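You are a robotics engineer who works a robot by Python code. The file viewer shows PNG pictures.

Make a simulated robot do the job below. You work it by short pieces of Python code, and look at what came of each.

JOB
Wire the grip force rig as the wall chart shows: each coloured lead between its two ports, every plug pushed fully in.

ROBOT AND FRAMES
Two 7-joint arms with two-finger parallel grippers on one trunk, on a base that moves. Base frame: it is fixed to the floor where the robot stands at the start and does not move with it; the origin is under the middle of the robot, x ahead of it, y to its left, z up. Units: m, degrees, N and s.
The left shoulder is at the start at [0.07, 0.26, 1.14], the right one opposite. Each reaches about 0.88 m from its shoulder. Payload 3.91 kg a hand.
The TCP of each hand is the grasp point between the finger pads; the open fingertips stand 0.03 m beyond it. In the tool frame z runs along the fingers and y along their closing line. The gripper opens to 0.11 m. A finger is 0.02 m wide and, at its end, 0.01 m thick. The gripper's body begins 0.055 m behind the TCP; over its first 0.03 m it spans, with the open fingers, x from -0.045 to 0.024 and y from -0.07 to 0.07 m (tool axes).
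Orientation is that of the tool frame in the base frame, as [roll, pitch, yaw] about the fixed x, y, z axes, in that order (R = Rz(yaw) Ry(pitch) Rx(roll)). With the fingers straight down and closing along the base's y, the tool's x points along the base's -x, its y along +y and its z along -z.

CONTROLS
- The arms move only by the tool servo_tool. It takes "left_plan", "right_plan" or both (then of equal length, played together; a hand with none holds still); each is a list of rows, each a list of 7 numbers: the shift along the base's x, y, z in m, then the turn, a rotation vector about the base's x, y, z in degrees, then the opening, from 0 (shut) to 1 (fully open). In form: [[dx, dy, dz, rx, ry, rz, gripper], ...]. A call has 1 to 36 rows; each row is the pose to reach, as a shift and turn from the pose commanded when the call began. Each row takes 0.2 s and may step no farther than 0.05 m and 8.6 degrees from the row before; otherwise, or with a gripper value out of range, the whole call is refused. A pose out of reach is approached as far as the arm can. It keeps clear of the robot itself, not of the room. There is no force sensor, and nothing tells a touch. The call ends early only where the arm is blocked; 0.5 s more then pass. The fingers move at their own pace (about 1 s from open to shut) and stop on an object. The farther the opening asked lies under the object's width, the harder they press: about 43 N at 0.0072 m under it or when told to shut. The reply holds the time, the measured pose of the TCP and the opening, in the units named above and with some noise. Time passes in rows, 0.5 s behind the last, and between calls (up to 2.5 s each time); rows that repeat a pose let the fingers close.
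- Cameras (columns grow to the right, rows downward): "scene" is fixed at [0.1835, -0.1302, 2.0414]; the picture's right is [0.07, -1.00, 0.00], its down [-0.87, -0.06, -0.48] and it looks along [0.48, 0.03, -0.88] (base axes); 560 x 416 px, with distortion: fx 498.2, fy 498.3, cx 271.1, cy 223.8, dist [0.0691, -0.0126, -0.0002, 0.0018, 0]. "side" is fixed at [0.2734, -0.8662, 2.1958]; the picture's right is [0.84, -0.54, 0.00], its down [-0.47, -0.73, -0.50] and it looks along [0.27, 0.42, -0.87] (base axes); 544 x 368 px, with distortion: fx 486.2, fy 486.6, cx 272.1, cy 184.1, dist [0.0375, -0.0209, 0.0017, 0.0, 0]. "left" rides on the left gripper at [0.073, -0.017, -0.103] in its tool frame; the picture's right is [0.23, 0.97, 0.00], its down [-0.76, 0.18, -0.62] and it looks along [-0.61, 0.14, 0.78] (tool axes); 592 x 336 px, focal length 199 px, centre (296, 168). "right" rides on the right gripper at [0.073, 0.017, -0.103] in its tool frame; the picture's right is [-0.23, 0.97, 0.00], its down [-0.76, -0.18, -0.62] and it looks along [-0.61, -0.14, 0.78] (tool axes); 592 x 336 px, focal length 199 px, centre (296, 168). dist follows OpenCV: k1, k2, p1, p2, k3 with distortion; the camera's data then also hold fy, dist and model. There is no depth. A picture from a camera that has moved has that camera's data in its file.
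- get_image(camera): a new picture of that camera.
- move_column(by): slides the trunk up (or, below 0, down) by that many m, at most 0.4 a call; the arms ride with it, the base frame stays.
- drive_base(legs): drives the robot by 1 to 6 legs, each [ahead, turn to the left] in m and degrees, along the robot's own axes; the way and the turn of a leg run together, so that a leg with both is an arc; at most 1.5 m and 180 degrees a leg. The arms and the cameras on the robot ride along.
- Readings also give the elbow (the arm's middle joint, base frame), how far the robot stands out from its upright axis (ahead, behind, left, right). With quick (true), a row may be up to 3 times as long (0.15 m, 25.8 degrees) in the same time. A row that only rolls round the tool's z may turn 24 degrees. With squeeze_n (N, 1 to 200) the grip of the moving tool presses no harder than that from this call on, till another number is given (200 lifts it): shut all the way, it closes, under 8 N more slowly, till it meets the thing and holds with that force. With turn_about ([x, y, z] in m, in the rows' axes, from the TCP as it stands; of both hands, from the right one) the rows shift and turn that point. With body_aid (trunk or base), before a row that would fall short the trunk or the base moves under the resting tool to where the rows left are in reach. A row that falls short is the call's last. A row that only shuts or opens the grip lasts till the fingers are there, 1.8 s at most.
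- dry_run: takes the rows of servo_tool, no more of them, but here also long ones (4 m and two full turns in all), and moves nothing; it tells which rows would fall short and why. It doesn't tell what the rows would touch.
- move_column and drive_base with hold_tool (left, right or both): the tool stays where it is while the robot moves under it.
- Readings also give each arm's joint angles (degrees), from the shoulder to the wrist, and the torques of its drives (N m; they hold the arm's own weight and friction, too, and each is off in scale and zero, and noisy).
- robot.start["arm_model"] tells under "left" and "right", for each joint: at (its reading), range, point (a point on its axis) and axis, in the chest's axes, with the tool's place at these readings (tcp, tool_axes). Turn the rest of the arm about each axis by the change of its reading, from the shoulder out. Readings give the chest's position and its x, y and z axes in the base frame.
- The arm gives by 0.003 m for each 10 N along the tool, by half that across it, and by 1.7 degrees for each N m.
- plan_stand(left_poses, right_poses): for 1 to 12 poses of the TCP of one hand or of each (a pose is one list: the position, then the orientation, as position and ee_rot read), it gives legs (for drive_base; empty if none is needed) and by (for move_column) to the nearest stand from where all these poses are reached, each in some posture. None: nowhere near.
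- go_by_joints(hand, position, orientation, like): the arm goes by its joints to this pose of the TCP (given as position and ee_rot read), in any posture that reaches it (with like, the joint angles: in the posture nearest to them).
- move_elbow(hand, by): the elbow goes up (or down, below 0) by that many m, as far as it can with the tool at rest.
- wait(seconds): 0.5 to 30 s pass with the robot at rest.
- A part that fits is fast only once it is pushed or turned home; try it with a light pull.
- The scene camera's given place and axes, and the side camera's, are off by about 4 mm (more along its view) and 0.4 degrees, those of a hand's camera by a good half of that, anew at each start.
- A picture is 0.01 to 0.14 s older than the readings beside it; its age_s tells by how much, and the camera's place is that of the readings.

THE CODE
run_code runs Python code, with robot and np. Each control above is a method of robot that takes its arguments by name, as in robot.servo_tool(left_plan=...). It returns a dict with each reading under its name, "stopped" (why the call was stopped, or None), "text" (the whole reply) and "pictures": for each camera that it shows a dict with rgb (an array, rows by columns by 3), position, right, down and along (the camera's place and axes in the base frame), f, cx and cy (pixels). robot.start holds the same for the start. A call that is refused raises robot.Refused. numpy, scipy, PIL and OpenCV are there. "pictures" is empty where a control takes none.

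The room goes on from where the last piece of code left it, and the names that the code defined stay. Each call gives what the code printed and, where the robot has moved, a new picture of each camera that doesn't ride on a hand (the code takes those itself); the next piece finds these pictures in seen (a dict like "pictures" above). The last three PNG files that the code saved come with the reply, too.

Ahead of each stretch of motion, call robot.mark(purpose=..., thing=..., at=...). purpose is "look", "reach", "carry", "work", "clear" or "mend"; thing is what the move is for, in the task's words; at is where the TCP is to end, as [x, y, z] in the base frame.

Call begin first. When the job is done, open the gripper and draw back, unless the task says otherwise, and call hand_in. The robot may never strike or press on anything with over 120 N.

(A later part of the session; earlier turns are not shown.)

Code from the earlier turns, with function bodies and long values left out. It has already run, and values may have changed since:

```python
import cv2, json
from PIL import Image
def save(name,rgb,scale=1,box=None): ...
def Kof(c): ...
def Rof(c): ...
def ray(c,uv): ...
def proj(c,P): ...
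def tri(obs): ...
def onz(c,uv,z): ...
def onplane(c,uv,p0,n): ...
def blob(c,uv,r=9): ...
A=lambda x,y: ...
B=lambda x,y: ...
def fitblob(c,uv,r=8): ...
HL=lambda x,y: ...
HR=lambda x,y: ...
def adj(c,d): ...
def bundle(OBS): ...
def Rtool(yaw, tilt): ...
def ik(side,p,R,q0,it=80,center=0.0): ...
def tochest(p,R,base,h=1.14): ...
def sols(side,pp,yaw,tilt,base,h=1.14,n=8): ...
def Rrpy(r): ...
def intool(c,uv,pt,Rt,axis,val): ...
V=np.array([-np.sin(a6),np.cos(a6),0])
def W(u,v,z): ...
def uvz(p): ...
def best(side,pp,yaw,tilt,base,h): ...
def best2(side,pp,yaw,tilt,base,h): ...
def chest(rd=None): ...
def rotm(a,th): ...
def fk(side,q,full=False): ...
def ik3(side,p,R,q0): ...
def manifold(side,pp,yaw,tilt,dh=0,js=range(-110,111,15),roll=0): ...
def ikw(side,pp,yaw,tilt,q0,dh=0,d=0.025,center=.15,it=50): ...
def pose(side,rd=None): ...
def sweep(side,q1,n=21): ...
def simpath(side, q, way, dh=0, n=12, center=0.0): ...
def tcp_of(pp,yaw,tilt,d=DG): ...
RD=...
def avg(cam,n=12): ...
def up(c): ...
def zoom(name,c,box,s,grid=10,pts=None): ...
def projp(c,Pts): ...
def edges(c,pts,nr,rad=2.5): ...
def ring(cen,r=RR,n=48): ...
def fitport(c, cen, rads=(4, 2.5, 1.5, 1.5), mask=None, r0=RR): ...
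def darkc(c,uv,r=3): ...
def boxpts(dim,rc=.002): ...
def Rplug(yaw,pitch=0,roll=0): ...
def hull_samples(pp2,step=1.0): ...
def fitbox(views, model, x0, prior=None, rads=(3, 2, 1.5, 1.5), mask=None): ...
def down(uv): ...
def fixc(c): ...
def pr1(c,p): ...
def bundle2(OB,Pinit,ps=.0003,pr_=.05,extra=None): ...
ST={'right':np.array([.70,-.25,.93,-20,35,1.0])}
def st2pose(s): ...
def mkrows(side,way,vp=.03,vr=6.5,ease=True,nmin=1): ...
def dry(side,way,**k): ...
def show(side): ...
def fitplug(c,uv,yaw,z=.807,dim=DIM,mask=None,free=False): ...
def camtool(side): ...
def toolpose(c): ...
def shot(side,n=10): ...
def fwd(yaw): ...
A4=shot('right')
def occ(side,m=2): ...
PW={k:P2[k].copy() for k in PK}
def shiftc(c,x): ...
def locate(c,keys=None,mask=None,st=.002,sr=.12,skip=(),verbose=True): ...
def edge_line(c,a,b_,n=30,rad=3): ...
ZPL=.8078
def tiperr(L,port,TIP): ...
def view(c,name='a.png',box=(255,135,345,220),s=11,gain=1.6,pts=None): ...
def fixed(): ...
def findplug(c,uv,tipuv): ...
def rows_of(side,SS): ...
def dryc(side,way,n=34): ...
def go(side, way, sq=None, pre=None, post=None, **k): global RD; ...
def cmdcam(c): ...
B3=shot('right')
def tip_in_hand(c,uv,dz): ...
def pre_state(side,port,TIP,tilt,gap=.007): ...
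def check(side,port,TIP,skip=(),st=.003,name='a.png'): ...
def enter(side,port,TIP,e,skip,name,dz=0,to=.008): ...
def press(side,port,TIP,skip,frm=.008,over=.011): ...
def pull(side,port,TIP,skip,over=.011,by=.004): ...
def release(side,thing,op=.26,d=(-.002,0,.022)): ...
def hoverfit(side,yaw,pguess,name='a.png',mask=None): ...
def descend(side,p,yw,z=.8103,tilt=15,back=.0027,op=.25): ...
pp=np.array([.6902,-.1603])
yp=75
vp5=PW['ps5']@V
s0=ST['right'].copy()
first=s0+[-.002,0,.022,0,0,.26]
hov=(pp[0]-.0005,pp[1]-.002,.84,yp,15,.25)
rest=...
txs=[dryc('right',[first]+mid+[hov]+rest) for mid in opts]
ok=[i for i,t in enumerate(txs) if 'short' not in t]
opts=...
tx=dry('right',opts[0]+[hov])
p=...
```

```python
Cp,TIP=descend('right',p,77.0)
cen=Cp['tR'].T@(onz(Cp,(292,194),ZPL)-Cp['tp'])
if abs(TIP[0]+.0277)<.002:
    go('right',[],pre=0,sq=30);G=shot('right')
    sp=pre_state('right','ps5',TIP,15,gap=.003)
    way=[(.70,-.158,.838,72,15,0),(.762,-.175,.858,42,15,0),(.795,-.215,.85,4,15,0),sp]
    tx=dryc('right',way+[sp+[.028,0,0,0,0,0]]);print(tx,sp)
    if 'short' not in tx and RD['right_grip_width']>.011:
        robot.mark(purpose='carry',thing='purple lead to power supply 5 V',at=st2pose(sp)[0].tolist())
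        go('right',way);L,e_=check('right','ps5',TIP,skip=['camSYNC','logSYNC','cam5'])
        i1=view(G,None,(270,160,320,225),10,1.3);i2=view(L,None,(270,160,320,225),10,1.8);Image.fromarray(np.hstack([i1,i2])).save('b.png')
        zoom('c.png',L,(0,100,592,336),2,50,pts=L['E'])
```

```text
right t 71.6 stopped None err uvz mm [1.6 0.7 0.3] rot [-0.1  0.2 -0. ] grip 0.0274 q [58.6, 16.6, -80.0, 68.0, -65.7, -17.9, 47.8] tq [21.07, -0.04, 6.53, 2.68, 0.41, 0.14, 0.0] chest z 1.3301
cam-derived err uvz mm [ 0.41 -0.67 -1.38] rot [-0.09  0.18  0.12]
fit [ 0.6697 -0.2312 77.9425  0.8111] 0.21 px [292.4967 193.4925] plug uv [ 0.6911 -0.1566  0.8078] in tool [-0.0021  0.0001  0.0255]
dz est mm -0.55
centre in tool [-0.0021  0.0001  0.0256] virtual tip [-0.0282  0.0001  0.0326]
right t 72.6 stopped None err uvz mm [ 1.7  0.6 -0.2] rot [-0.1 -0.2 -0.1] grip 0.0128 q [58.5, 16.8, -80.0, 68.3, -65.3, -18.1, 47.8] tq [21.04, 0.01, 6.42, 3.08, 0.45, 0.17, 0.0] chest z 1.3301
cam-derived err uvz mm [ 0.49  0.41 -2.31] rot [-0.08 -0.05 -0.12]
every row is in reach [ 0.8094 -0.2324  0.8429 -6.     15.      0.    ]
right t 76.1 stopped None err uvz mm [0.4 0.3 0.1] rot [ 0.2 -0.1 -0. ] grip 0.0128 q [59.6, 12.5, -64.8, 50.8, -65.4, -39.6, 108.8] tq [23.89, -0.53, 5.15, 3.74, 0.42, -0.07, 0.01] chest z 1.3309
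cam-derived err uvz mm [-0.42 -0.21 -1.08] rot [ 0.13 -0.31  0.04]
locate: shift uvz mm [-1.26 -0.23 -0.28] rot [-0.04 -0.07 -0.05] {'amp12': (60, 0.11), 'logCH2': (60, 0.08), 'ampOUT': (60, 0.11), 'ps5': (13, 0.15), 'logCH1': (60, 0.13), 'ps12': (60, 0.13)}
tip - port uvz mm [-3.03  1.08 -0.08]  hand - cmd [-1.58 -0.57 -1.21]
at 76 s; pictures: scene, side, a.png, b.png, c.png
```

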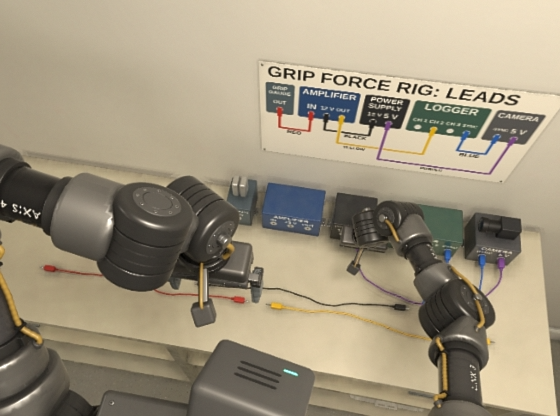

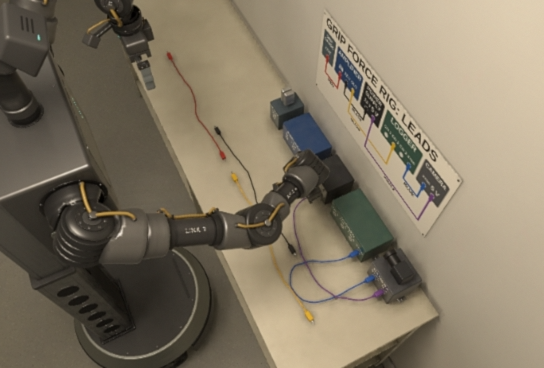

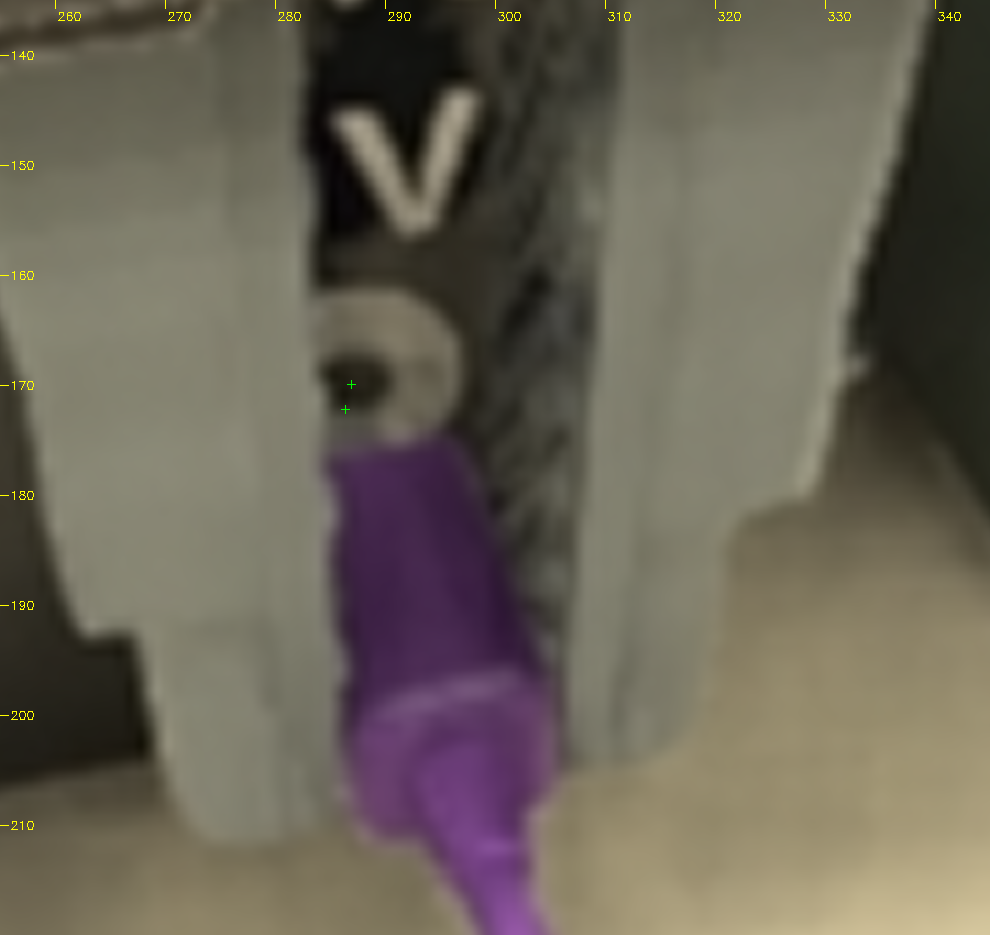

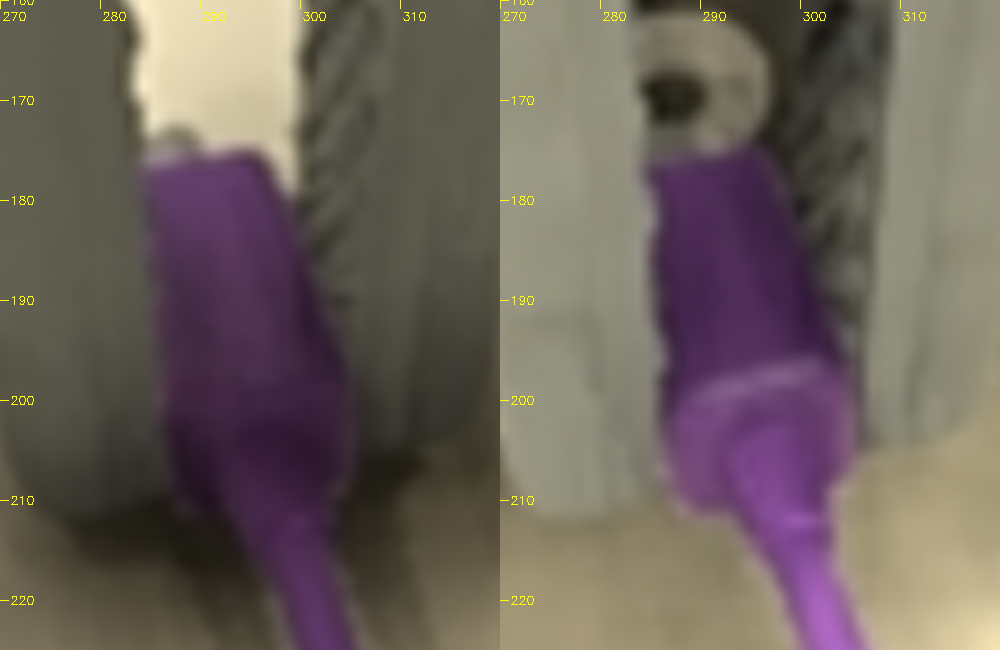

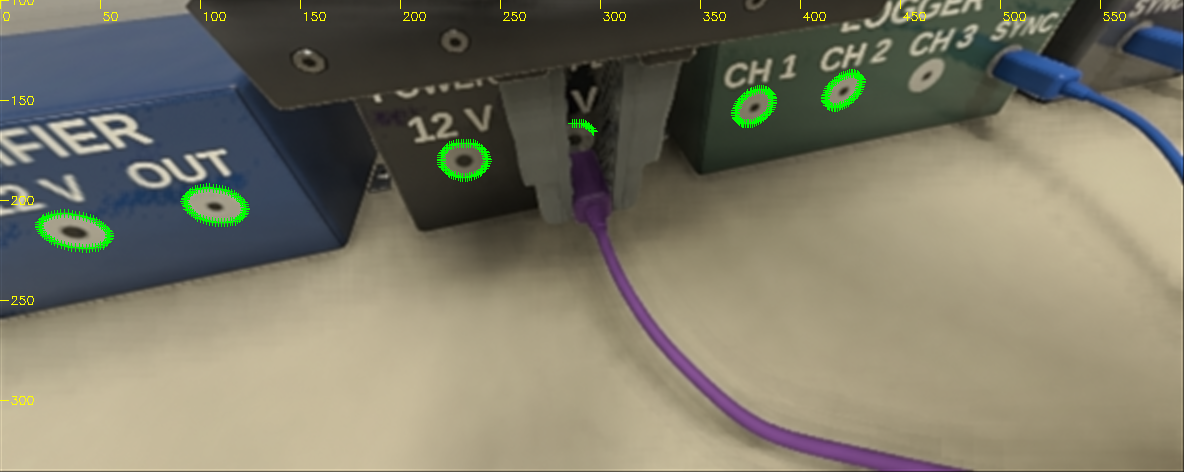

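```python
c0,Rc=chest()
ta,Ra=fk('right',[58.6,16.6,-80.0,68.0,-65.7,-17.9,47.8]);tb,Rb=fk('right',[58.5,16.8,-80.0,68.3,-65.3,-18.1,47.8])
print('fk move uvz mm',uvz(Rc@(tb+.025*Rb[:,2]-ta-.025*Ra[:,2]))*1000)
def topedge(c):
    E=edge_line(c,(291.5,176.8),(294.5,176.3),n=4,rad=3.5);return E.mean(0)
for nm,c in(('low',Cp),('closed',G),('now',L),('blue1',A4),('blue2',B3)): print(nm,topedge(c))
# background shift between the low picture and the closed one
ga=cv2.cvtColor(Cp['rgb'].astype(np.float32),cv2.COLOR_RGB2GRAY);gb=cv2.cvtColor(G['rgb'].astype(np.float32),cv2.COLOR_RGB2GRAY)
m=np.zeros(ga.shape,np.uint8);m[160:330,5:215]=1;m[125:330,370:587]=1
pts=cv2.goodFeaturesToTrack(ga,40,.02,8,mask=m)
p2,stt,err=cv2.calcOpticalFlowPyrLK(ga.astype(np.uint8),gb.astype(np.uint8),pts,None,winSize=(15,15))
for a,b_ in zip(pts[:,0],p2[:,0]): print(a,(b_-a).round(2),uvz(onz(Cp,a,.805)).round(3))
zoom('a.png',Cp,(0,0,592,336),2,50,pts=pts[:,0]);
```

```text
fk move uvz mm [ 0.7274 -0.1502 -0.1425]
low [292.8812 175.8369]
closed [292.7559 175.0851]
now [292.7479 175.0372]
blue1 [292.9844 176.4565]
blue2 [293.1792 177.6255]
[448. 136.] [-0.62  0.42] [ 0.871 -0.137  0.805]
[501. 130.] [-0.66  0.19] [ 0.93  -0.15   0.805]
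[493. 127.] [-0.6   0.19] [ 0.93  -0.142  0.805]
[443. 152.] [-0.52  0.27] [ 0.841 -0.157  0.805]
[585. 161.] [-0.81  0.2 ] [ 0.928 -0.213  0.805]
[414. 136.] [-0.37  0.13] [ 0.841 -0.122  0.805]
[451. 126.] [-0.45  0.22] [ 0.894 -0.121  0.805]
[514. 126.] [-0.63  0.16] [ 0.951 -0.15   0.805]
[204. 199.] [-0.84 -0.69] [ 0.626 -0.132  0.805]
[485. 135.] [-0.61  0.3 ] [ 0.905 -0.151  0.805]
[568. 128.] [4.83 0.05] [ 0.99  -0.175  0.805]
[509. 137.] [-0.68  0.28] [ 0.921 -0.163  0.805]
[567. 162.] [-1.03  0.19] [ 0.915 -0.208  0.805]
[576. 129.] [-2.   -4.11] [ 0.994 -0.179  0.805]
[579. 150.] [-1.01  0.14] [ 0.946 -0.202  0.805]
[483. 125.] [-0.62  0.24] [ 0.926 -0.134  0.805]
[574. 173.] [-1.02  0.22] [ 0.901 -0.218  0.805]
at 76 s; pictures: a.png
```

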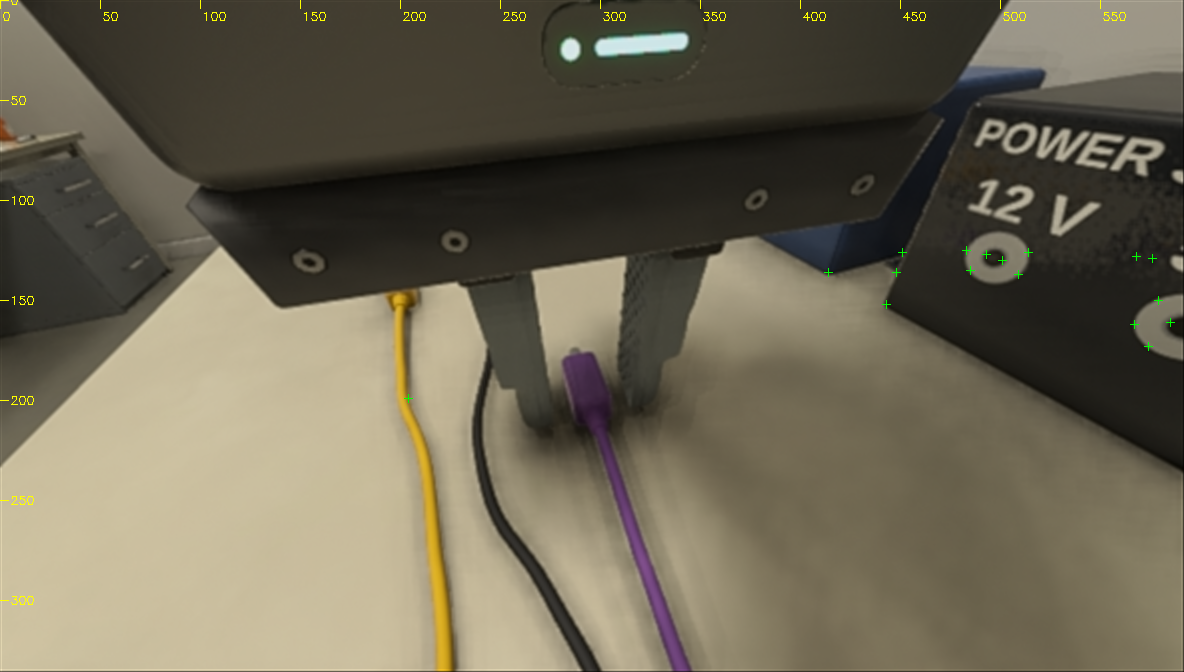

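```python
TIP=TIP+np.array([-.0005,0,-.0001]);e_=tiperr(L,'ps5',TIP);print(e_*1000)
sk=['camSYNC','logSYNC','cam5','ps5']
L,e_=enter('right','ps5',TIP,e_,sk,'purple plug into power supply 5 V',to=.013)
if e_[0]>.0082:
    L,e_=press('right','ps5',TIP,sk,frm=.013,over=.010)
    if e_ is not None and e_[0]>.0122: L,e_=pull('right','ps5',TIP,sk,over=.010)
```

```text
[-2.5718  1.0757  0.1504]
right t 77.5 stopped None err uvz mm [-5.2 -0.2 -0.5] rot [0.1 0.5 0. ] grip 0.0128 q [61.2, 10.2, -65.2, 43.8, -63.6, -37.3, 104.7] tq [29.21, -0.29, 6.08, 3.19, 3.0, -0.37, 0.0] chest z 1.3315
cam-derived err uvz mm [-4.3  -1.56 -0.99] rot [0.03 0.42 0.04]
locate: shift uvz mm [-1.92  1.22 -0.42] rot [-0.01 -0.11 -0.01] {'amp12': (53, 0.11), 'logCH2': (60, 0.11), 'ampOUT': (60, 0.14), 'logCH3': (60, 0.09), 'logCH1': (60, 0.12), 'ps12': (60, 0.15)}
tip - port uvz mm [ 8.23  0.18 -0.44]  hand - cmd [-6.07 -0.36 -1.22]
right t 78.5 stopped None err uvz mm [-9.2 -0.5  0.1] rot [0.  1.  0.3] grip 0.0128 q [62.1, 8.6, -65.3, 39.5, -62.9, -36.0, 102.2] tq [34.79, 1.1, 6.92, 3.03, 6.01, -0.92, -0.08] chest z 1.33
cam-derived err uvz mm [-10.07   0.87   0.28] rot [0.03 0.86 0.25]
locate: shift uvz mm [-1.83 -1.11 -1.48] rot [-0.04 -0.09 -0.05] {'amp12': (44, 0.11), 'logCH2': (60, 0.1), 'ampOUT': (60, 0.13), 'logCH3': (60, 0.08), 'logCH1': (60, 0.12), 'ps12': (60, 0.12)}
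tip - port uvz mm [12.73  0.25 -0.53]  hand - cmd [-11.77  -0.37  -1.02]
right t 79.5 stopped None err uvz mm [ 4.2 -0.8 -1.1] rot [ 0.1 -0.4 -0.1] grip 0.0128 q [60.8, 10.8, -64.9, 45.5, -63.1, -38.3, 105.1] tq [21.15, -1.07, 4.39, 3.56, -0.78, 0.48, -0.02] chest z 1.3308
cam-derived err uvz mm [ 3.3   0.25 -2.88] rot [-0.05 -0.47 -0.14]
locate: shift uvz mm [-1.86 -0.42  1.03] rot [-0.04 -0.12  0.  ] {'amp12': (42, 0.09), 'logCH2': (60, 0.11), 'ampOUT': (60, 0.14), 'logCH3': (60, 0.09), 'logCH1': (60, 0.11), 'ps12': (60, 0.13)}
tip - port uvz mm [12.68  0.22 -0.28]  hand - cmd [ 1.6  -0.21 -1.63]
at 80 s; pictures: scene, side, a.png, b.png
```

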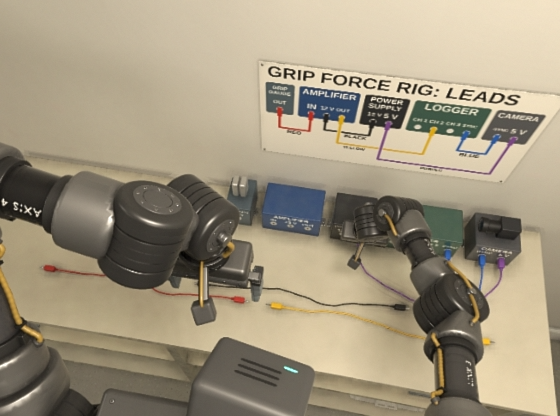

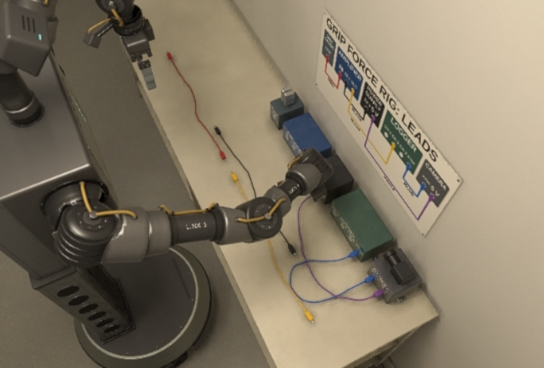

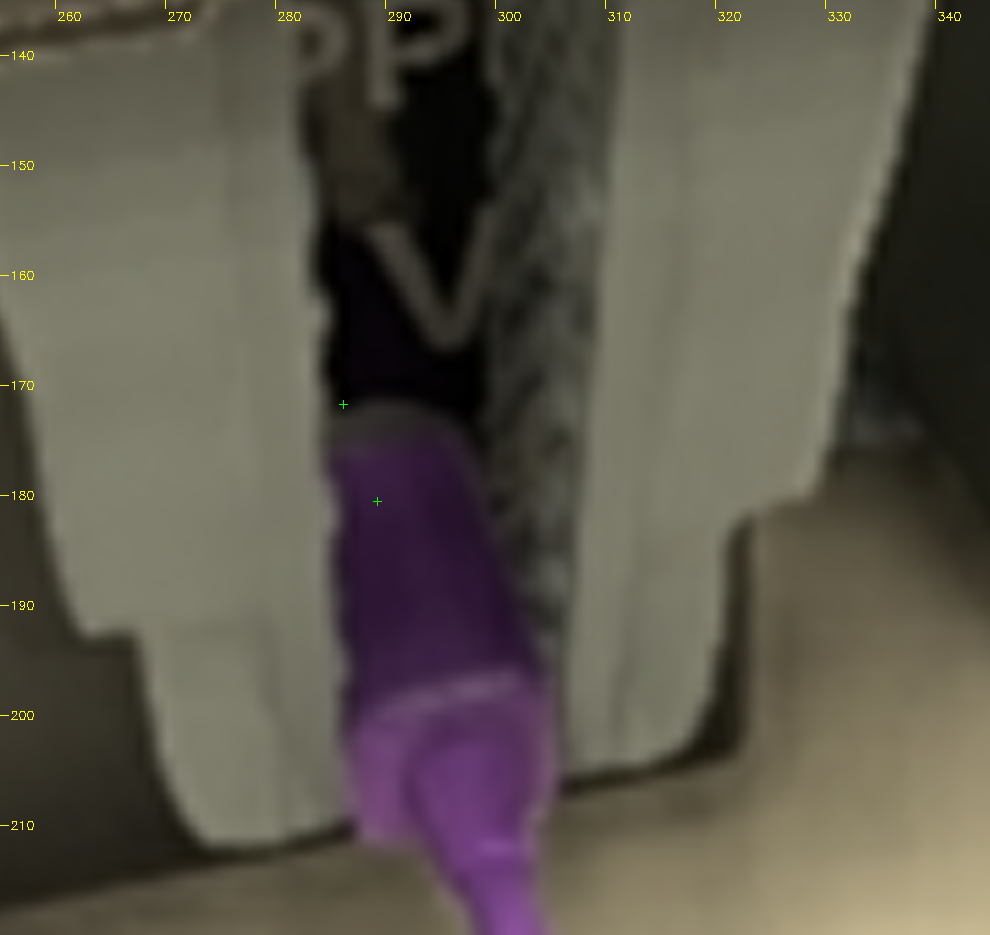

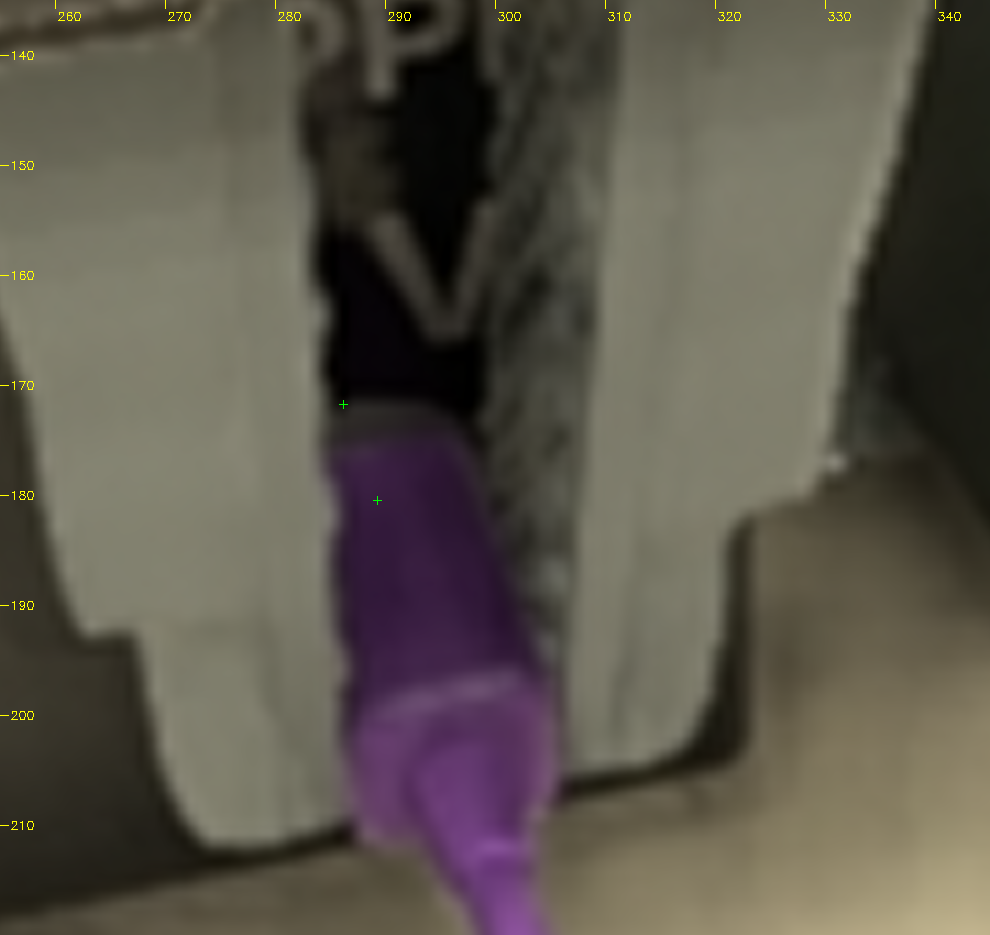

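```python
scA,sdA=fixed()
i1=zoom(None,scA,(340,270,440,335),8);i2=zoom(None,sdA,(250,205,350,285),8);Image.fromarray(np.vstack([i1,i2])).save('a.png')
print(findplug(scA,(399.2,307),(408,307.7)),findplug(sdA,(291.2,248.5),(295,254.3)))
pp=np.array([.6735,-.3545]);yp=-94;v12=PW['ps12']@V
s0=ST['right'].copy();first=s0+[-.002,0,.022,0,0,.26]
hov=(pp[0],pp[1]+.002,.838,yp,15,.23)
rest=[(pp[0],pp[1],.81,yp,15,.23),(.68,-.35,.838,-90,15,0),(.735,-.29,.868,-55,15,0),(.775,-.21,.868,-18,15,0),(.797,v12-.001,.855,-7,15,0),(.81,v12,.843,-6,15,0),(.84,v12,.843,-6,15,0)]
opts=([(.775,-.26,.872,-25,15,.25),(.715,-.32,.86,-68,15,.24)],[(.785,-.27,.872,-35,12,.25),(.73,-.33,.86,-80,12,.24)],[(.77,-.25,.872,-12,18,.25),(.70,-.31,.86,-45,18,.24)])
for mid in opts: print(dryc('right',[first]+mid+[hov]+rest)[:230])
```

```text
(array([ 0.6735, -0.3544,  0.8078]), np.float64(-91.11998312397843)) (array([ 0.6738, -0.3548,  0.8078]), np.float64(-91.973991353087))
right hand would fall short: row 7, 8, 9, 10, 11, 12, 13, 14, 15, 16, 17, 18, 19, 20, 21, 22, 23 (row 7: joint 5, 7 at its end (1 is at the shoulder); short by 0.004 m and 2.0 degrees; another posture of the arm reaches the last p
right hand would fall short: row 8, 9, 10, 11, 12, 13, 14, 15, 16, 17, 18, 19, 20, 21, 22, 23 (row 8: joint 5, 7 at its end (1 is at the shoulder); short by 0.004 m and 2.0 degrees; another posture of the arm reaches the last pose
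right hand would fall short: row 7, 8, 9, 10, 11, 12, 13, 14, 15, 16, 17, 18, 19, 20, 21, 22, 23 (row 7: joint 5, 7 at its end (1 is at the shoulder); short by 0.013 m and 6.0 degrees; another posture of the arm reaches the last p
at 80 s; pictures: scene, side, a.png
```

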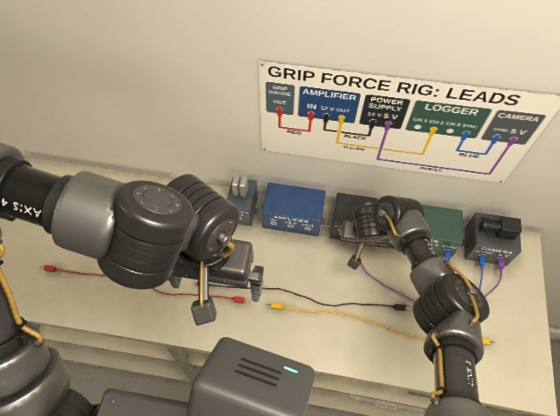

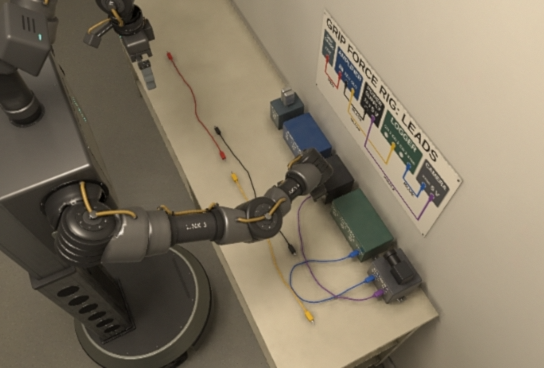

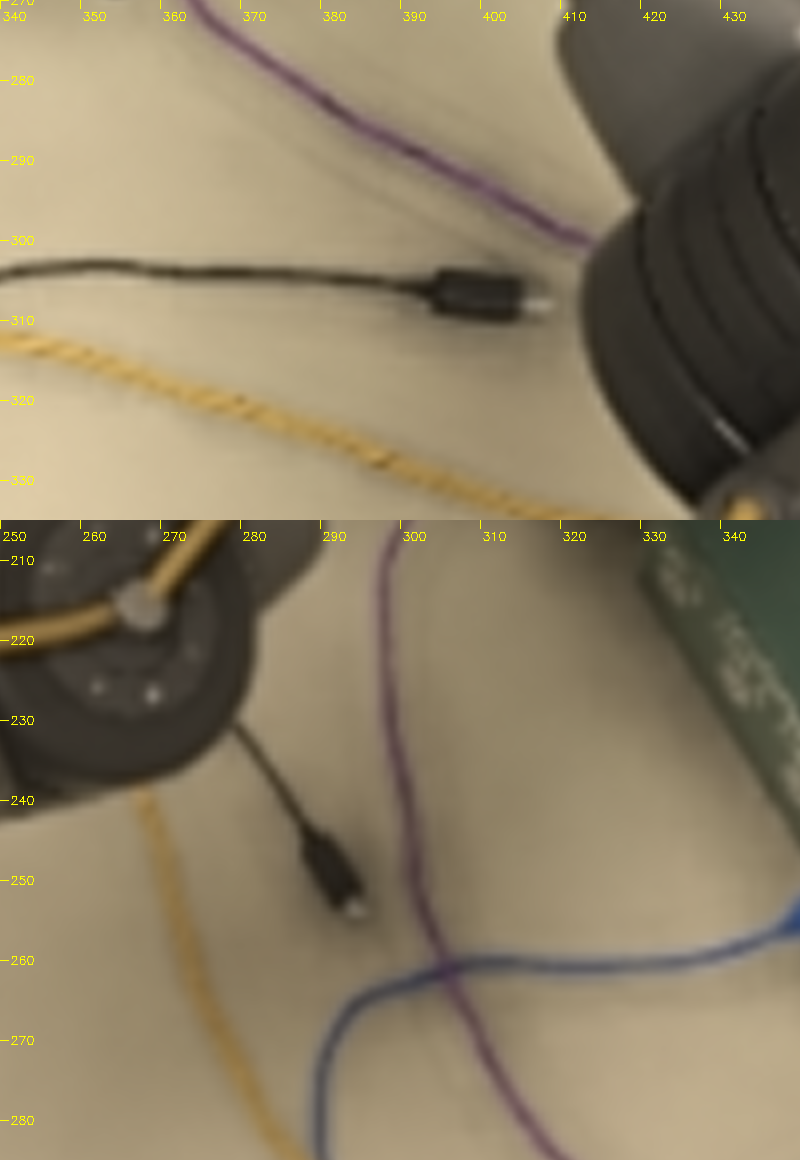

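```python
opts=([(.80,-.26,.868,-30,12,.25),(.785,-.31,.858,-80,12,.24)],
      [(.80,-.30,.868,-20,12,.25),(.785,-.36,.858,-70,12,.24)],
      [(.80,-.24,.868,-40,10,.25),(.78,-.25,.858,-90,10,.24)],
      [(.795,-.33,.868,-15,14,.25),(.76,-.37,.858,-60,15,.24)],
      [(.79,-.27,.868,-35,22,.25),(.76,-.31,.858,-80,25,.24)])
for mid in opts: print(dryc('right',[first]+mid+[hov]+rest)[:230])
```

```text
every row is in reach
every row is in reach
every row is in reach
right hand would fall short: row 11, 12, 13, 14, 15, 16, 17, 18, 19, 20, 21, 22, 23, 24 (row 11: joint 5, 7 at its end (1 is at the shoulder); short by 0.017 m and 9.0 degrees; another posture of the arm reaches the last pose; wit
every row is in reach
at 80 s; pictures: scene, side
```

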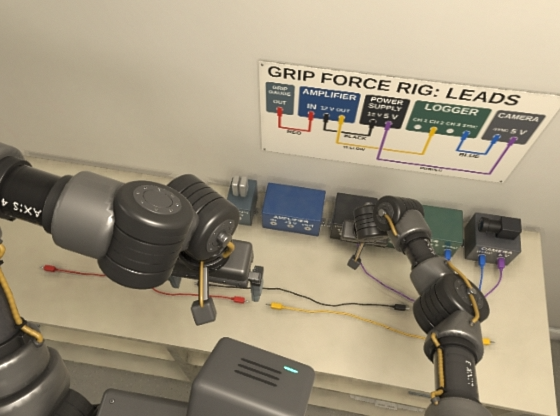

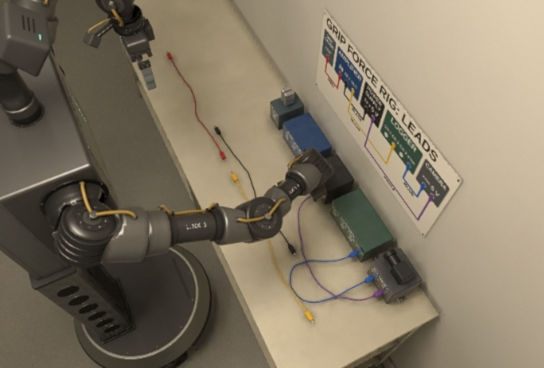

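```python
release('right','purple plug in power supply 5 V')
robot.mark(purpose='reach',thing='black lead, right plug',at=st2pose(np.array(rest[0]))[0].tolist())
tx=dry('right',opts[0]+[hov]);print(tx)
if 'short' not in tx[1]:
    go('right',opts[0]+[hov]);C,p,yw=hoverfit('right',yp,pp);zoom('b.png',C,(0,0,592,336),2,50)
```

```text
right t 80.9 stopped None err uvz mm [-0.  -0.3 -0.9] rot [ 0.   0.1 -0.2] grip 0.029 q [62.6, 11.8, -65.4, 49.0, -67.9, -38.1, 110.2] tq [24.8, -0.93, 5.4, 3.07, 0.39, 0.06, -0.03] chest z 1.3295
(17, 'every row is in reach')
right t 86.5 stopped None err uvz mm [-0.9 -0.8 -1.4] rot [0.3 0.1 0.1] grip 0.0261 q [20.5, 3.8, -3.4, 86.9, -30.7, -109.9, 118.8] tq [15.72, -0.23, 0.65, 6.52, 0.15, -0.12, 0.0] chest z 1.3297
cam-derived err uvz mm [ 0.03 -0.64 -2.04] rot [0.22 0.1  0.07]
fit [  0.6331  -0.4245 -93.8609   0.8075] 0.33 px [294.1345 216.8184] plug uv [ 0.674  -0.3558  0.8078] in tool [0.0044 0.0004 0.0525]
at 87 s; pictures: scene, side, a.png, b.png
```

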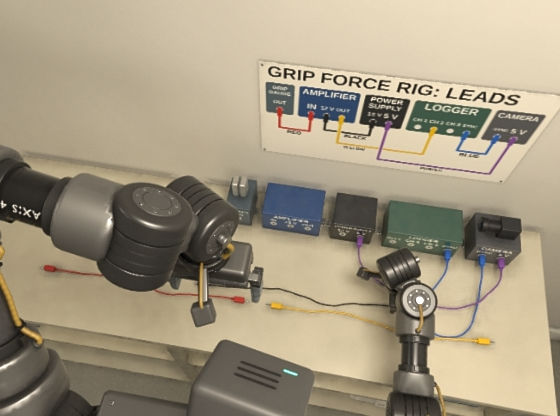

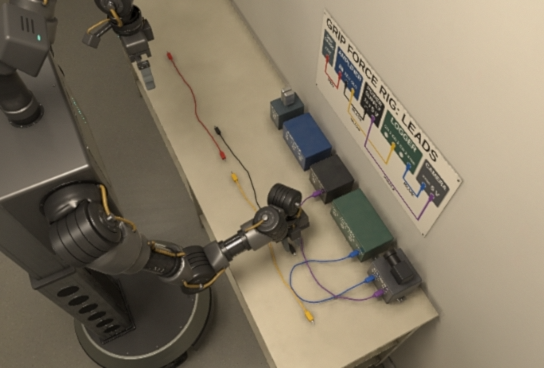

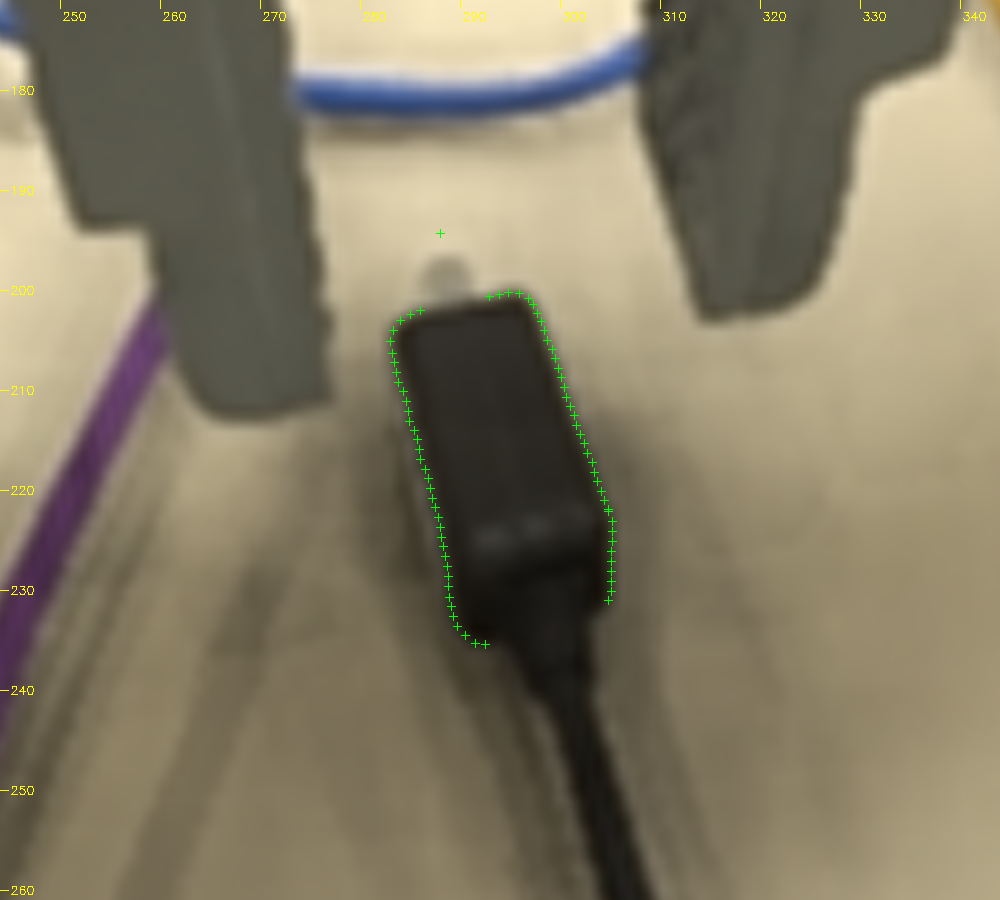

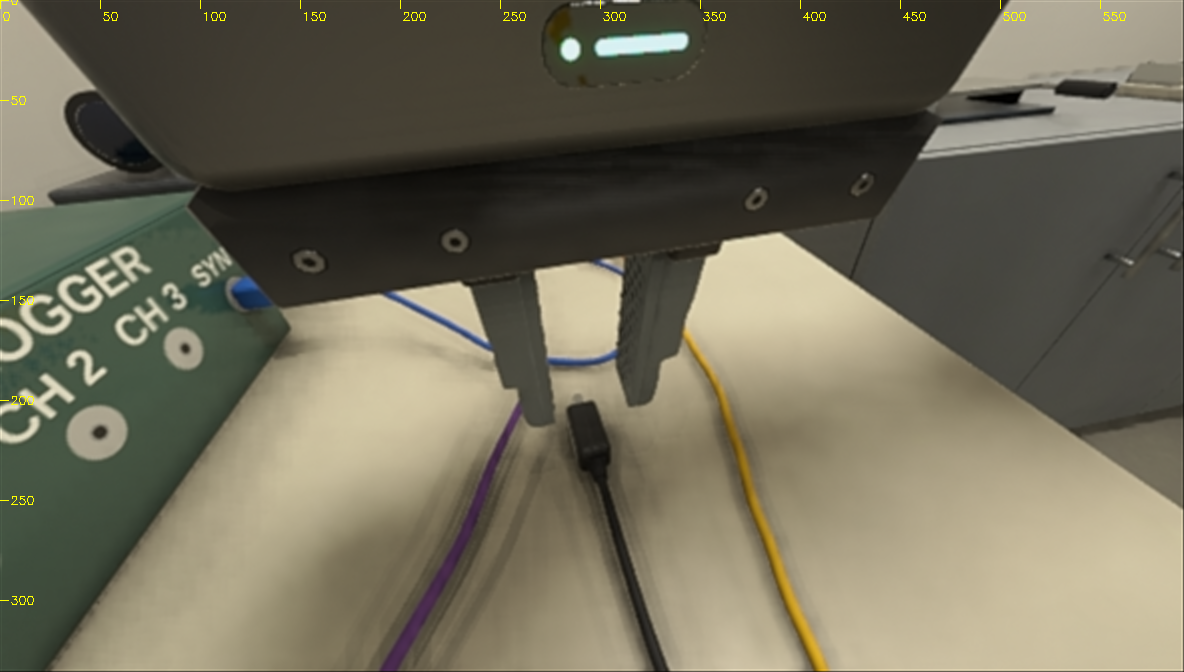

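```python
def grab(side,Cp,TIP):
    go(side,[],pre=0,sq=30);G=shot(side)
    d=(topedge2(G,side)-topedge2(Cp,side))[1];print('shift on closing px',round(d,2),'grip',RD[side+'_grip_width'])
    R=Rtool(0,ST[side][4]);T=TIP+R.T@np.array([-d*.0007,0,-d*.0004]) if abs(d)<2.5 else TIP
    return G,T
def topedge2(c,side):
    x0=293 if side=='right' else 298
    E=edge_line(c,(x0-1,176.8),(x0+1,176.8),n=3,rad=4.5);return E.mean(0)
def compare(G,L,name='b.png'):
    b0=(270,160,320,225) if G['name']=='right' else (272,160,322,225)
    i1=view(G,None,b0,10,1.3);i2=view(L,None,b0,10,1.8);Image.fromarray(np.hstack([i1,i2])).save(name)
done=['camSYNC','logSYNC','cam5','ps5']
Cp,TIP=descend('right',p,-94.0,z=.8108,op=.21)
if abs(TIP[0]+.0277)<.002:
    G,TIP=grab('right',Cp,TIP)
    sp=pre_state('right','ps12',TIP,15,gap=.003)+[0,-.0007,0,0,0,0]
    way=[(.68,-.35,.838,-90,15,0),(.735,-.29,.868,-55,15,0),(.775,-.205,.868,-18,15,0),(.797,sp[1],.855,-7,15,0),sp]
    tx=dryc('right',way+[sp+[.028,0,0,0,0,0]]);print(tx,sp)
    if 'short' not in tx and RD['right_grip_width']>.011:
        robot.mark(purpose='carry',thing='black lead to power supply 12 V',at=st2pose(sp)[0].tolist())
        go('right',way);L,e_=check('right','ps12',TIP,skip=done);compare(G,L);zoom('c.png',L,(0,100,592,336),2,50,pts=L['E'])
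```

```text
right t 87.7 stopped None err uvz mm [-0.6 -0.6 -0.6] rot [-0.2  0.1  0.2] grip 0.0229 q [20.4, 5.7, -7.1, 82.6, -29.9, -105.0, 121.5] tq [14.82, 0.96, 1.32, 7.18, 0.12, 0.01, 0.01] chest z 1.3297
cam-derived err uvz mm [ 1.    0.87 -1.41] rot [-0.36  0.23  0.18]
fit [  0.6331  -0.4244 -94.007    0.8079] 0.27 px [292.6458 193.8471] plug uv [ 0.674  -0.3559  0.8078] in tool [-0.0021 -0.      0.026 ]
dz est mm -0.83
centre in tool [-0.0019  0.      0.0258] virtual tip [-0.028   0.      0.0327]
right t 89.1 stopped None err uvz mm [-1.  -0.7 -0.7] rot [-0.2  0.1  0.2] grip 0.013 q [20.4, 5.7, -7.0, 82.7, -29.9, -105.0, 121.4] tq [14.53, 0.77, 1.38, 6.81, 0.13, -0.08, 0.03] chest z 1.3297
cam-derived err uvz mm [ 0.63  0.77 -1.56] rot [-0.34  0.21  0.18]
shift on closing px -0.7 grip 0.013
every row is in reach [ 0.8091 -0.1859  0.8429 -6.     15.      0.    ]
right t 92.8 stopped None err uvz mm [ 0.4 -0.5 -0.8] rot [ 0.1 -0.2  0. ] grip 0.013 q [43.1, 0.6, -23.6, 54.0, -48.1, -74.6, 67.8] tq [21.42, -1.99, 2.39, 6.94, 0.18, 0.11, 0.06] chest z 1.3297
cam-derived err uvz mm [-0.91 -0.31 -1.51] rot [ 0.06 -0.3   0.  ]
locate: shift uvz mm [-0.22  0.26 -0.36] rot [-0.06 -0.09 -0.02] {'amp12': (60, 0.13), 'ampOUT': (60, 0.12), 'ampIN': (60, 0.14), 'logCH1': (60, 0.11), 'ps12': (15, 0.12)}
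tip - port uvz mm [-2.45  0.74 -0.56]  hand - cmd [-1.01 -0.16 -1.7 ]
at 93 s; pictures: scene, side, a.png, b.png, c.png
```

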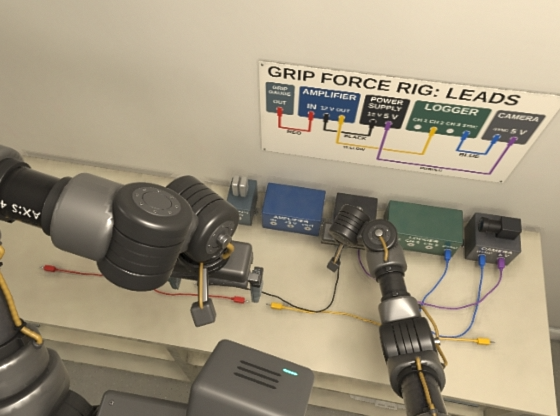

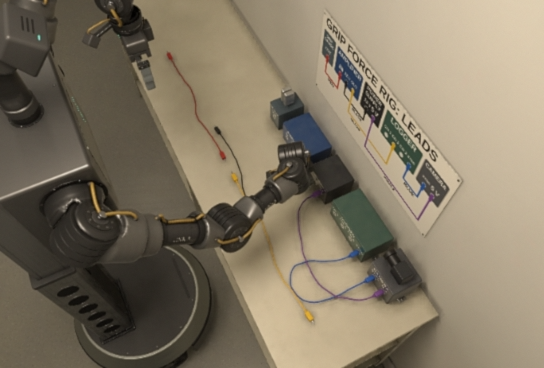

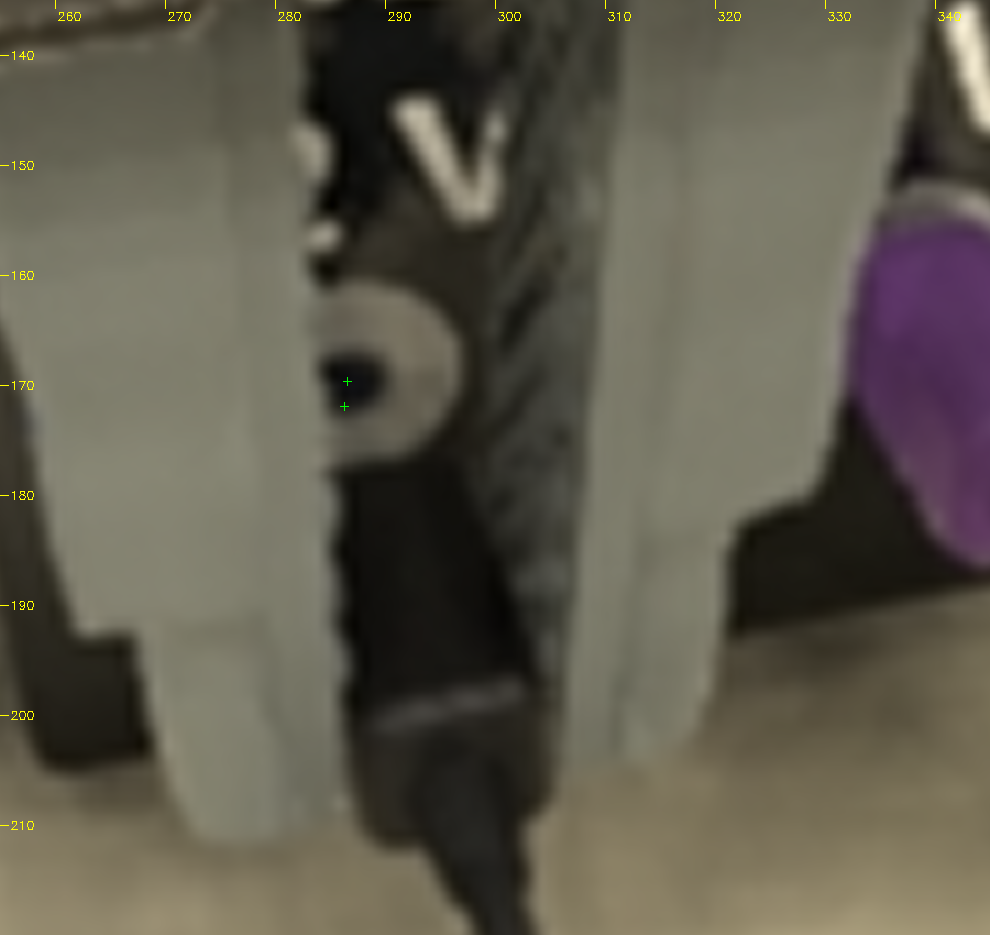

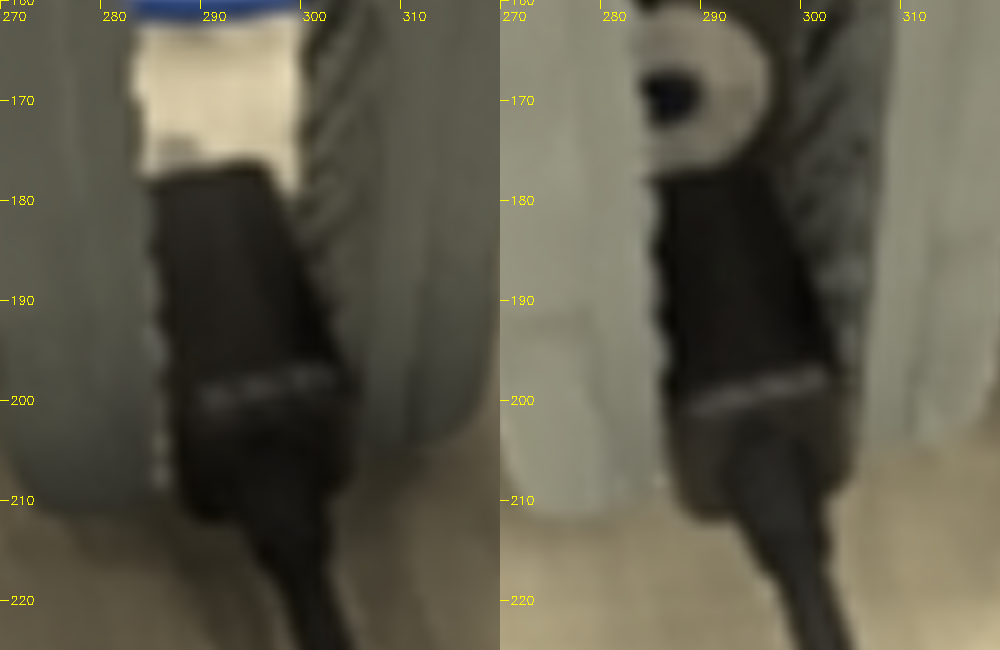

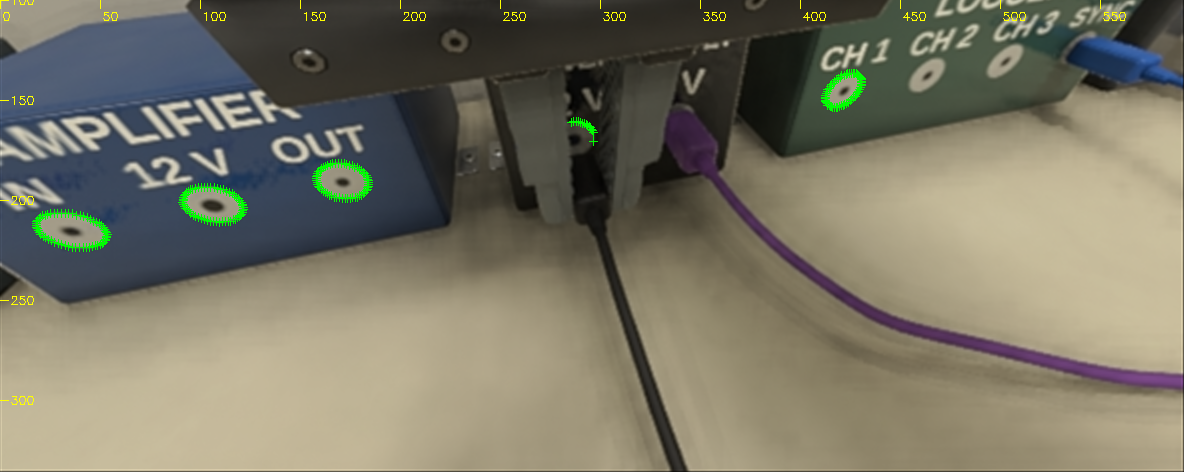

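```python
sk=done+['ps12']
L,e_=enter('right','ps12',TIP,e_,sk,'black plug into power supply 12 V',to=.013,dz=-.0002)
if e_[0]>.008:
    L,e_=press('right','ps12',TIP,sk,frm=.013,over=.010)
    if e_ is not None and e_[0]>.0122: L,e_=pull('right','ps12',TIP,sk,over=.010)
```

```text
right t 94.0 stopped None err uvz mm [-3.1  0.3 -0.3] rot [0.1 0.3 0.2] grip 0.013 q [45.8, 0.1, -24.8, 48.7, -45.6, -72.0, 65.4] tq [26.02, 0.29, 2.96, 7.66, 1.54, 0.57, 0.03] chest z 1.3295
cam-derived err uvz mm [-4.07 -0.43 -1.96] rot [0.07 0.18 0.21]
locate: shift uvz mm [-1.1   0.61  0.05] rot [-0.05 -0.1  -0.09] {'amp12': (60, 0.12), 'logCH2': (60, 0.09), 'ampOUT': (60, 0.11), 'ampIN': (52, 0.12), 'logCH1': (60, 0.12)}
tip - port uvz mm [ 8.76  0.19 -0.52]  hand - cmd [-5.06 -0.04 -1.73]
right t 94.8 stopped None err uvz mm [-9.5  0.4 -0.3] rot [-0.   0.7  0.3] grip 0.013 q [47.6, -0.4, -25.5, 44.7, -43.9, -70.4, 63.7] tq [32.3, 0.46, 4.5, 10.28, 3.11, 1.68, 0.07] chest z 1.3303
cam-derived err uvz mm [-8.86  0.52 -0.31] rot [-0.06  0.49  0.24]
locate: shift uvz mm [-1.77 -0.41 -1.45] rot [-0.03 -0.09 -0.08] {'amp12': (60, 0.12), 'logCH2': (60, 0.09), 'ampOUT': (60, 0.12), 'ampIN': (42, 0.12), 'logCH1': (60, 0.1)}
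tip - port uvz mm [13.57  0.15 -0.58]  hand - cmd [-10.52  -0.05  -1.6 ]
right t 95.8 stopped None err uvz mm [ 4.7  0.2 -0.7] rot [ 0.1 -0.5  0.1] grip 0.0129 q [45.4, 0.4, -24.9, 49.9, -45.2, -72.0, 65.5] tq [20.73, -1.98, 1.96, 5.6, -0.37, -0.55, 0.0] chest z 1.3305
cam-derived err uvz mm [ 4.57 -0.1  -1.93] rot [ 0.22 -0.49  0.02]
locate: shift uvz mm [-1.77  0.14 -0.28] rot [-0.13 -0.09 -0.  ] {'amp12': (60, 0.13), 'logCH2': (60, 0.09), 'ampOUT': (60, 0.11), 'ampIN': (43, 0.13), 'logCH1': (60, 0.11)}
tip - port uvz mm [13.43  0.11 -0.38]  hand - cmd [ 2.94 -0.13 -1.99]
at 96 s; pictures: scene, side, a.png, b.png
```

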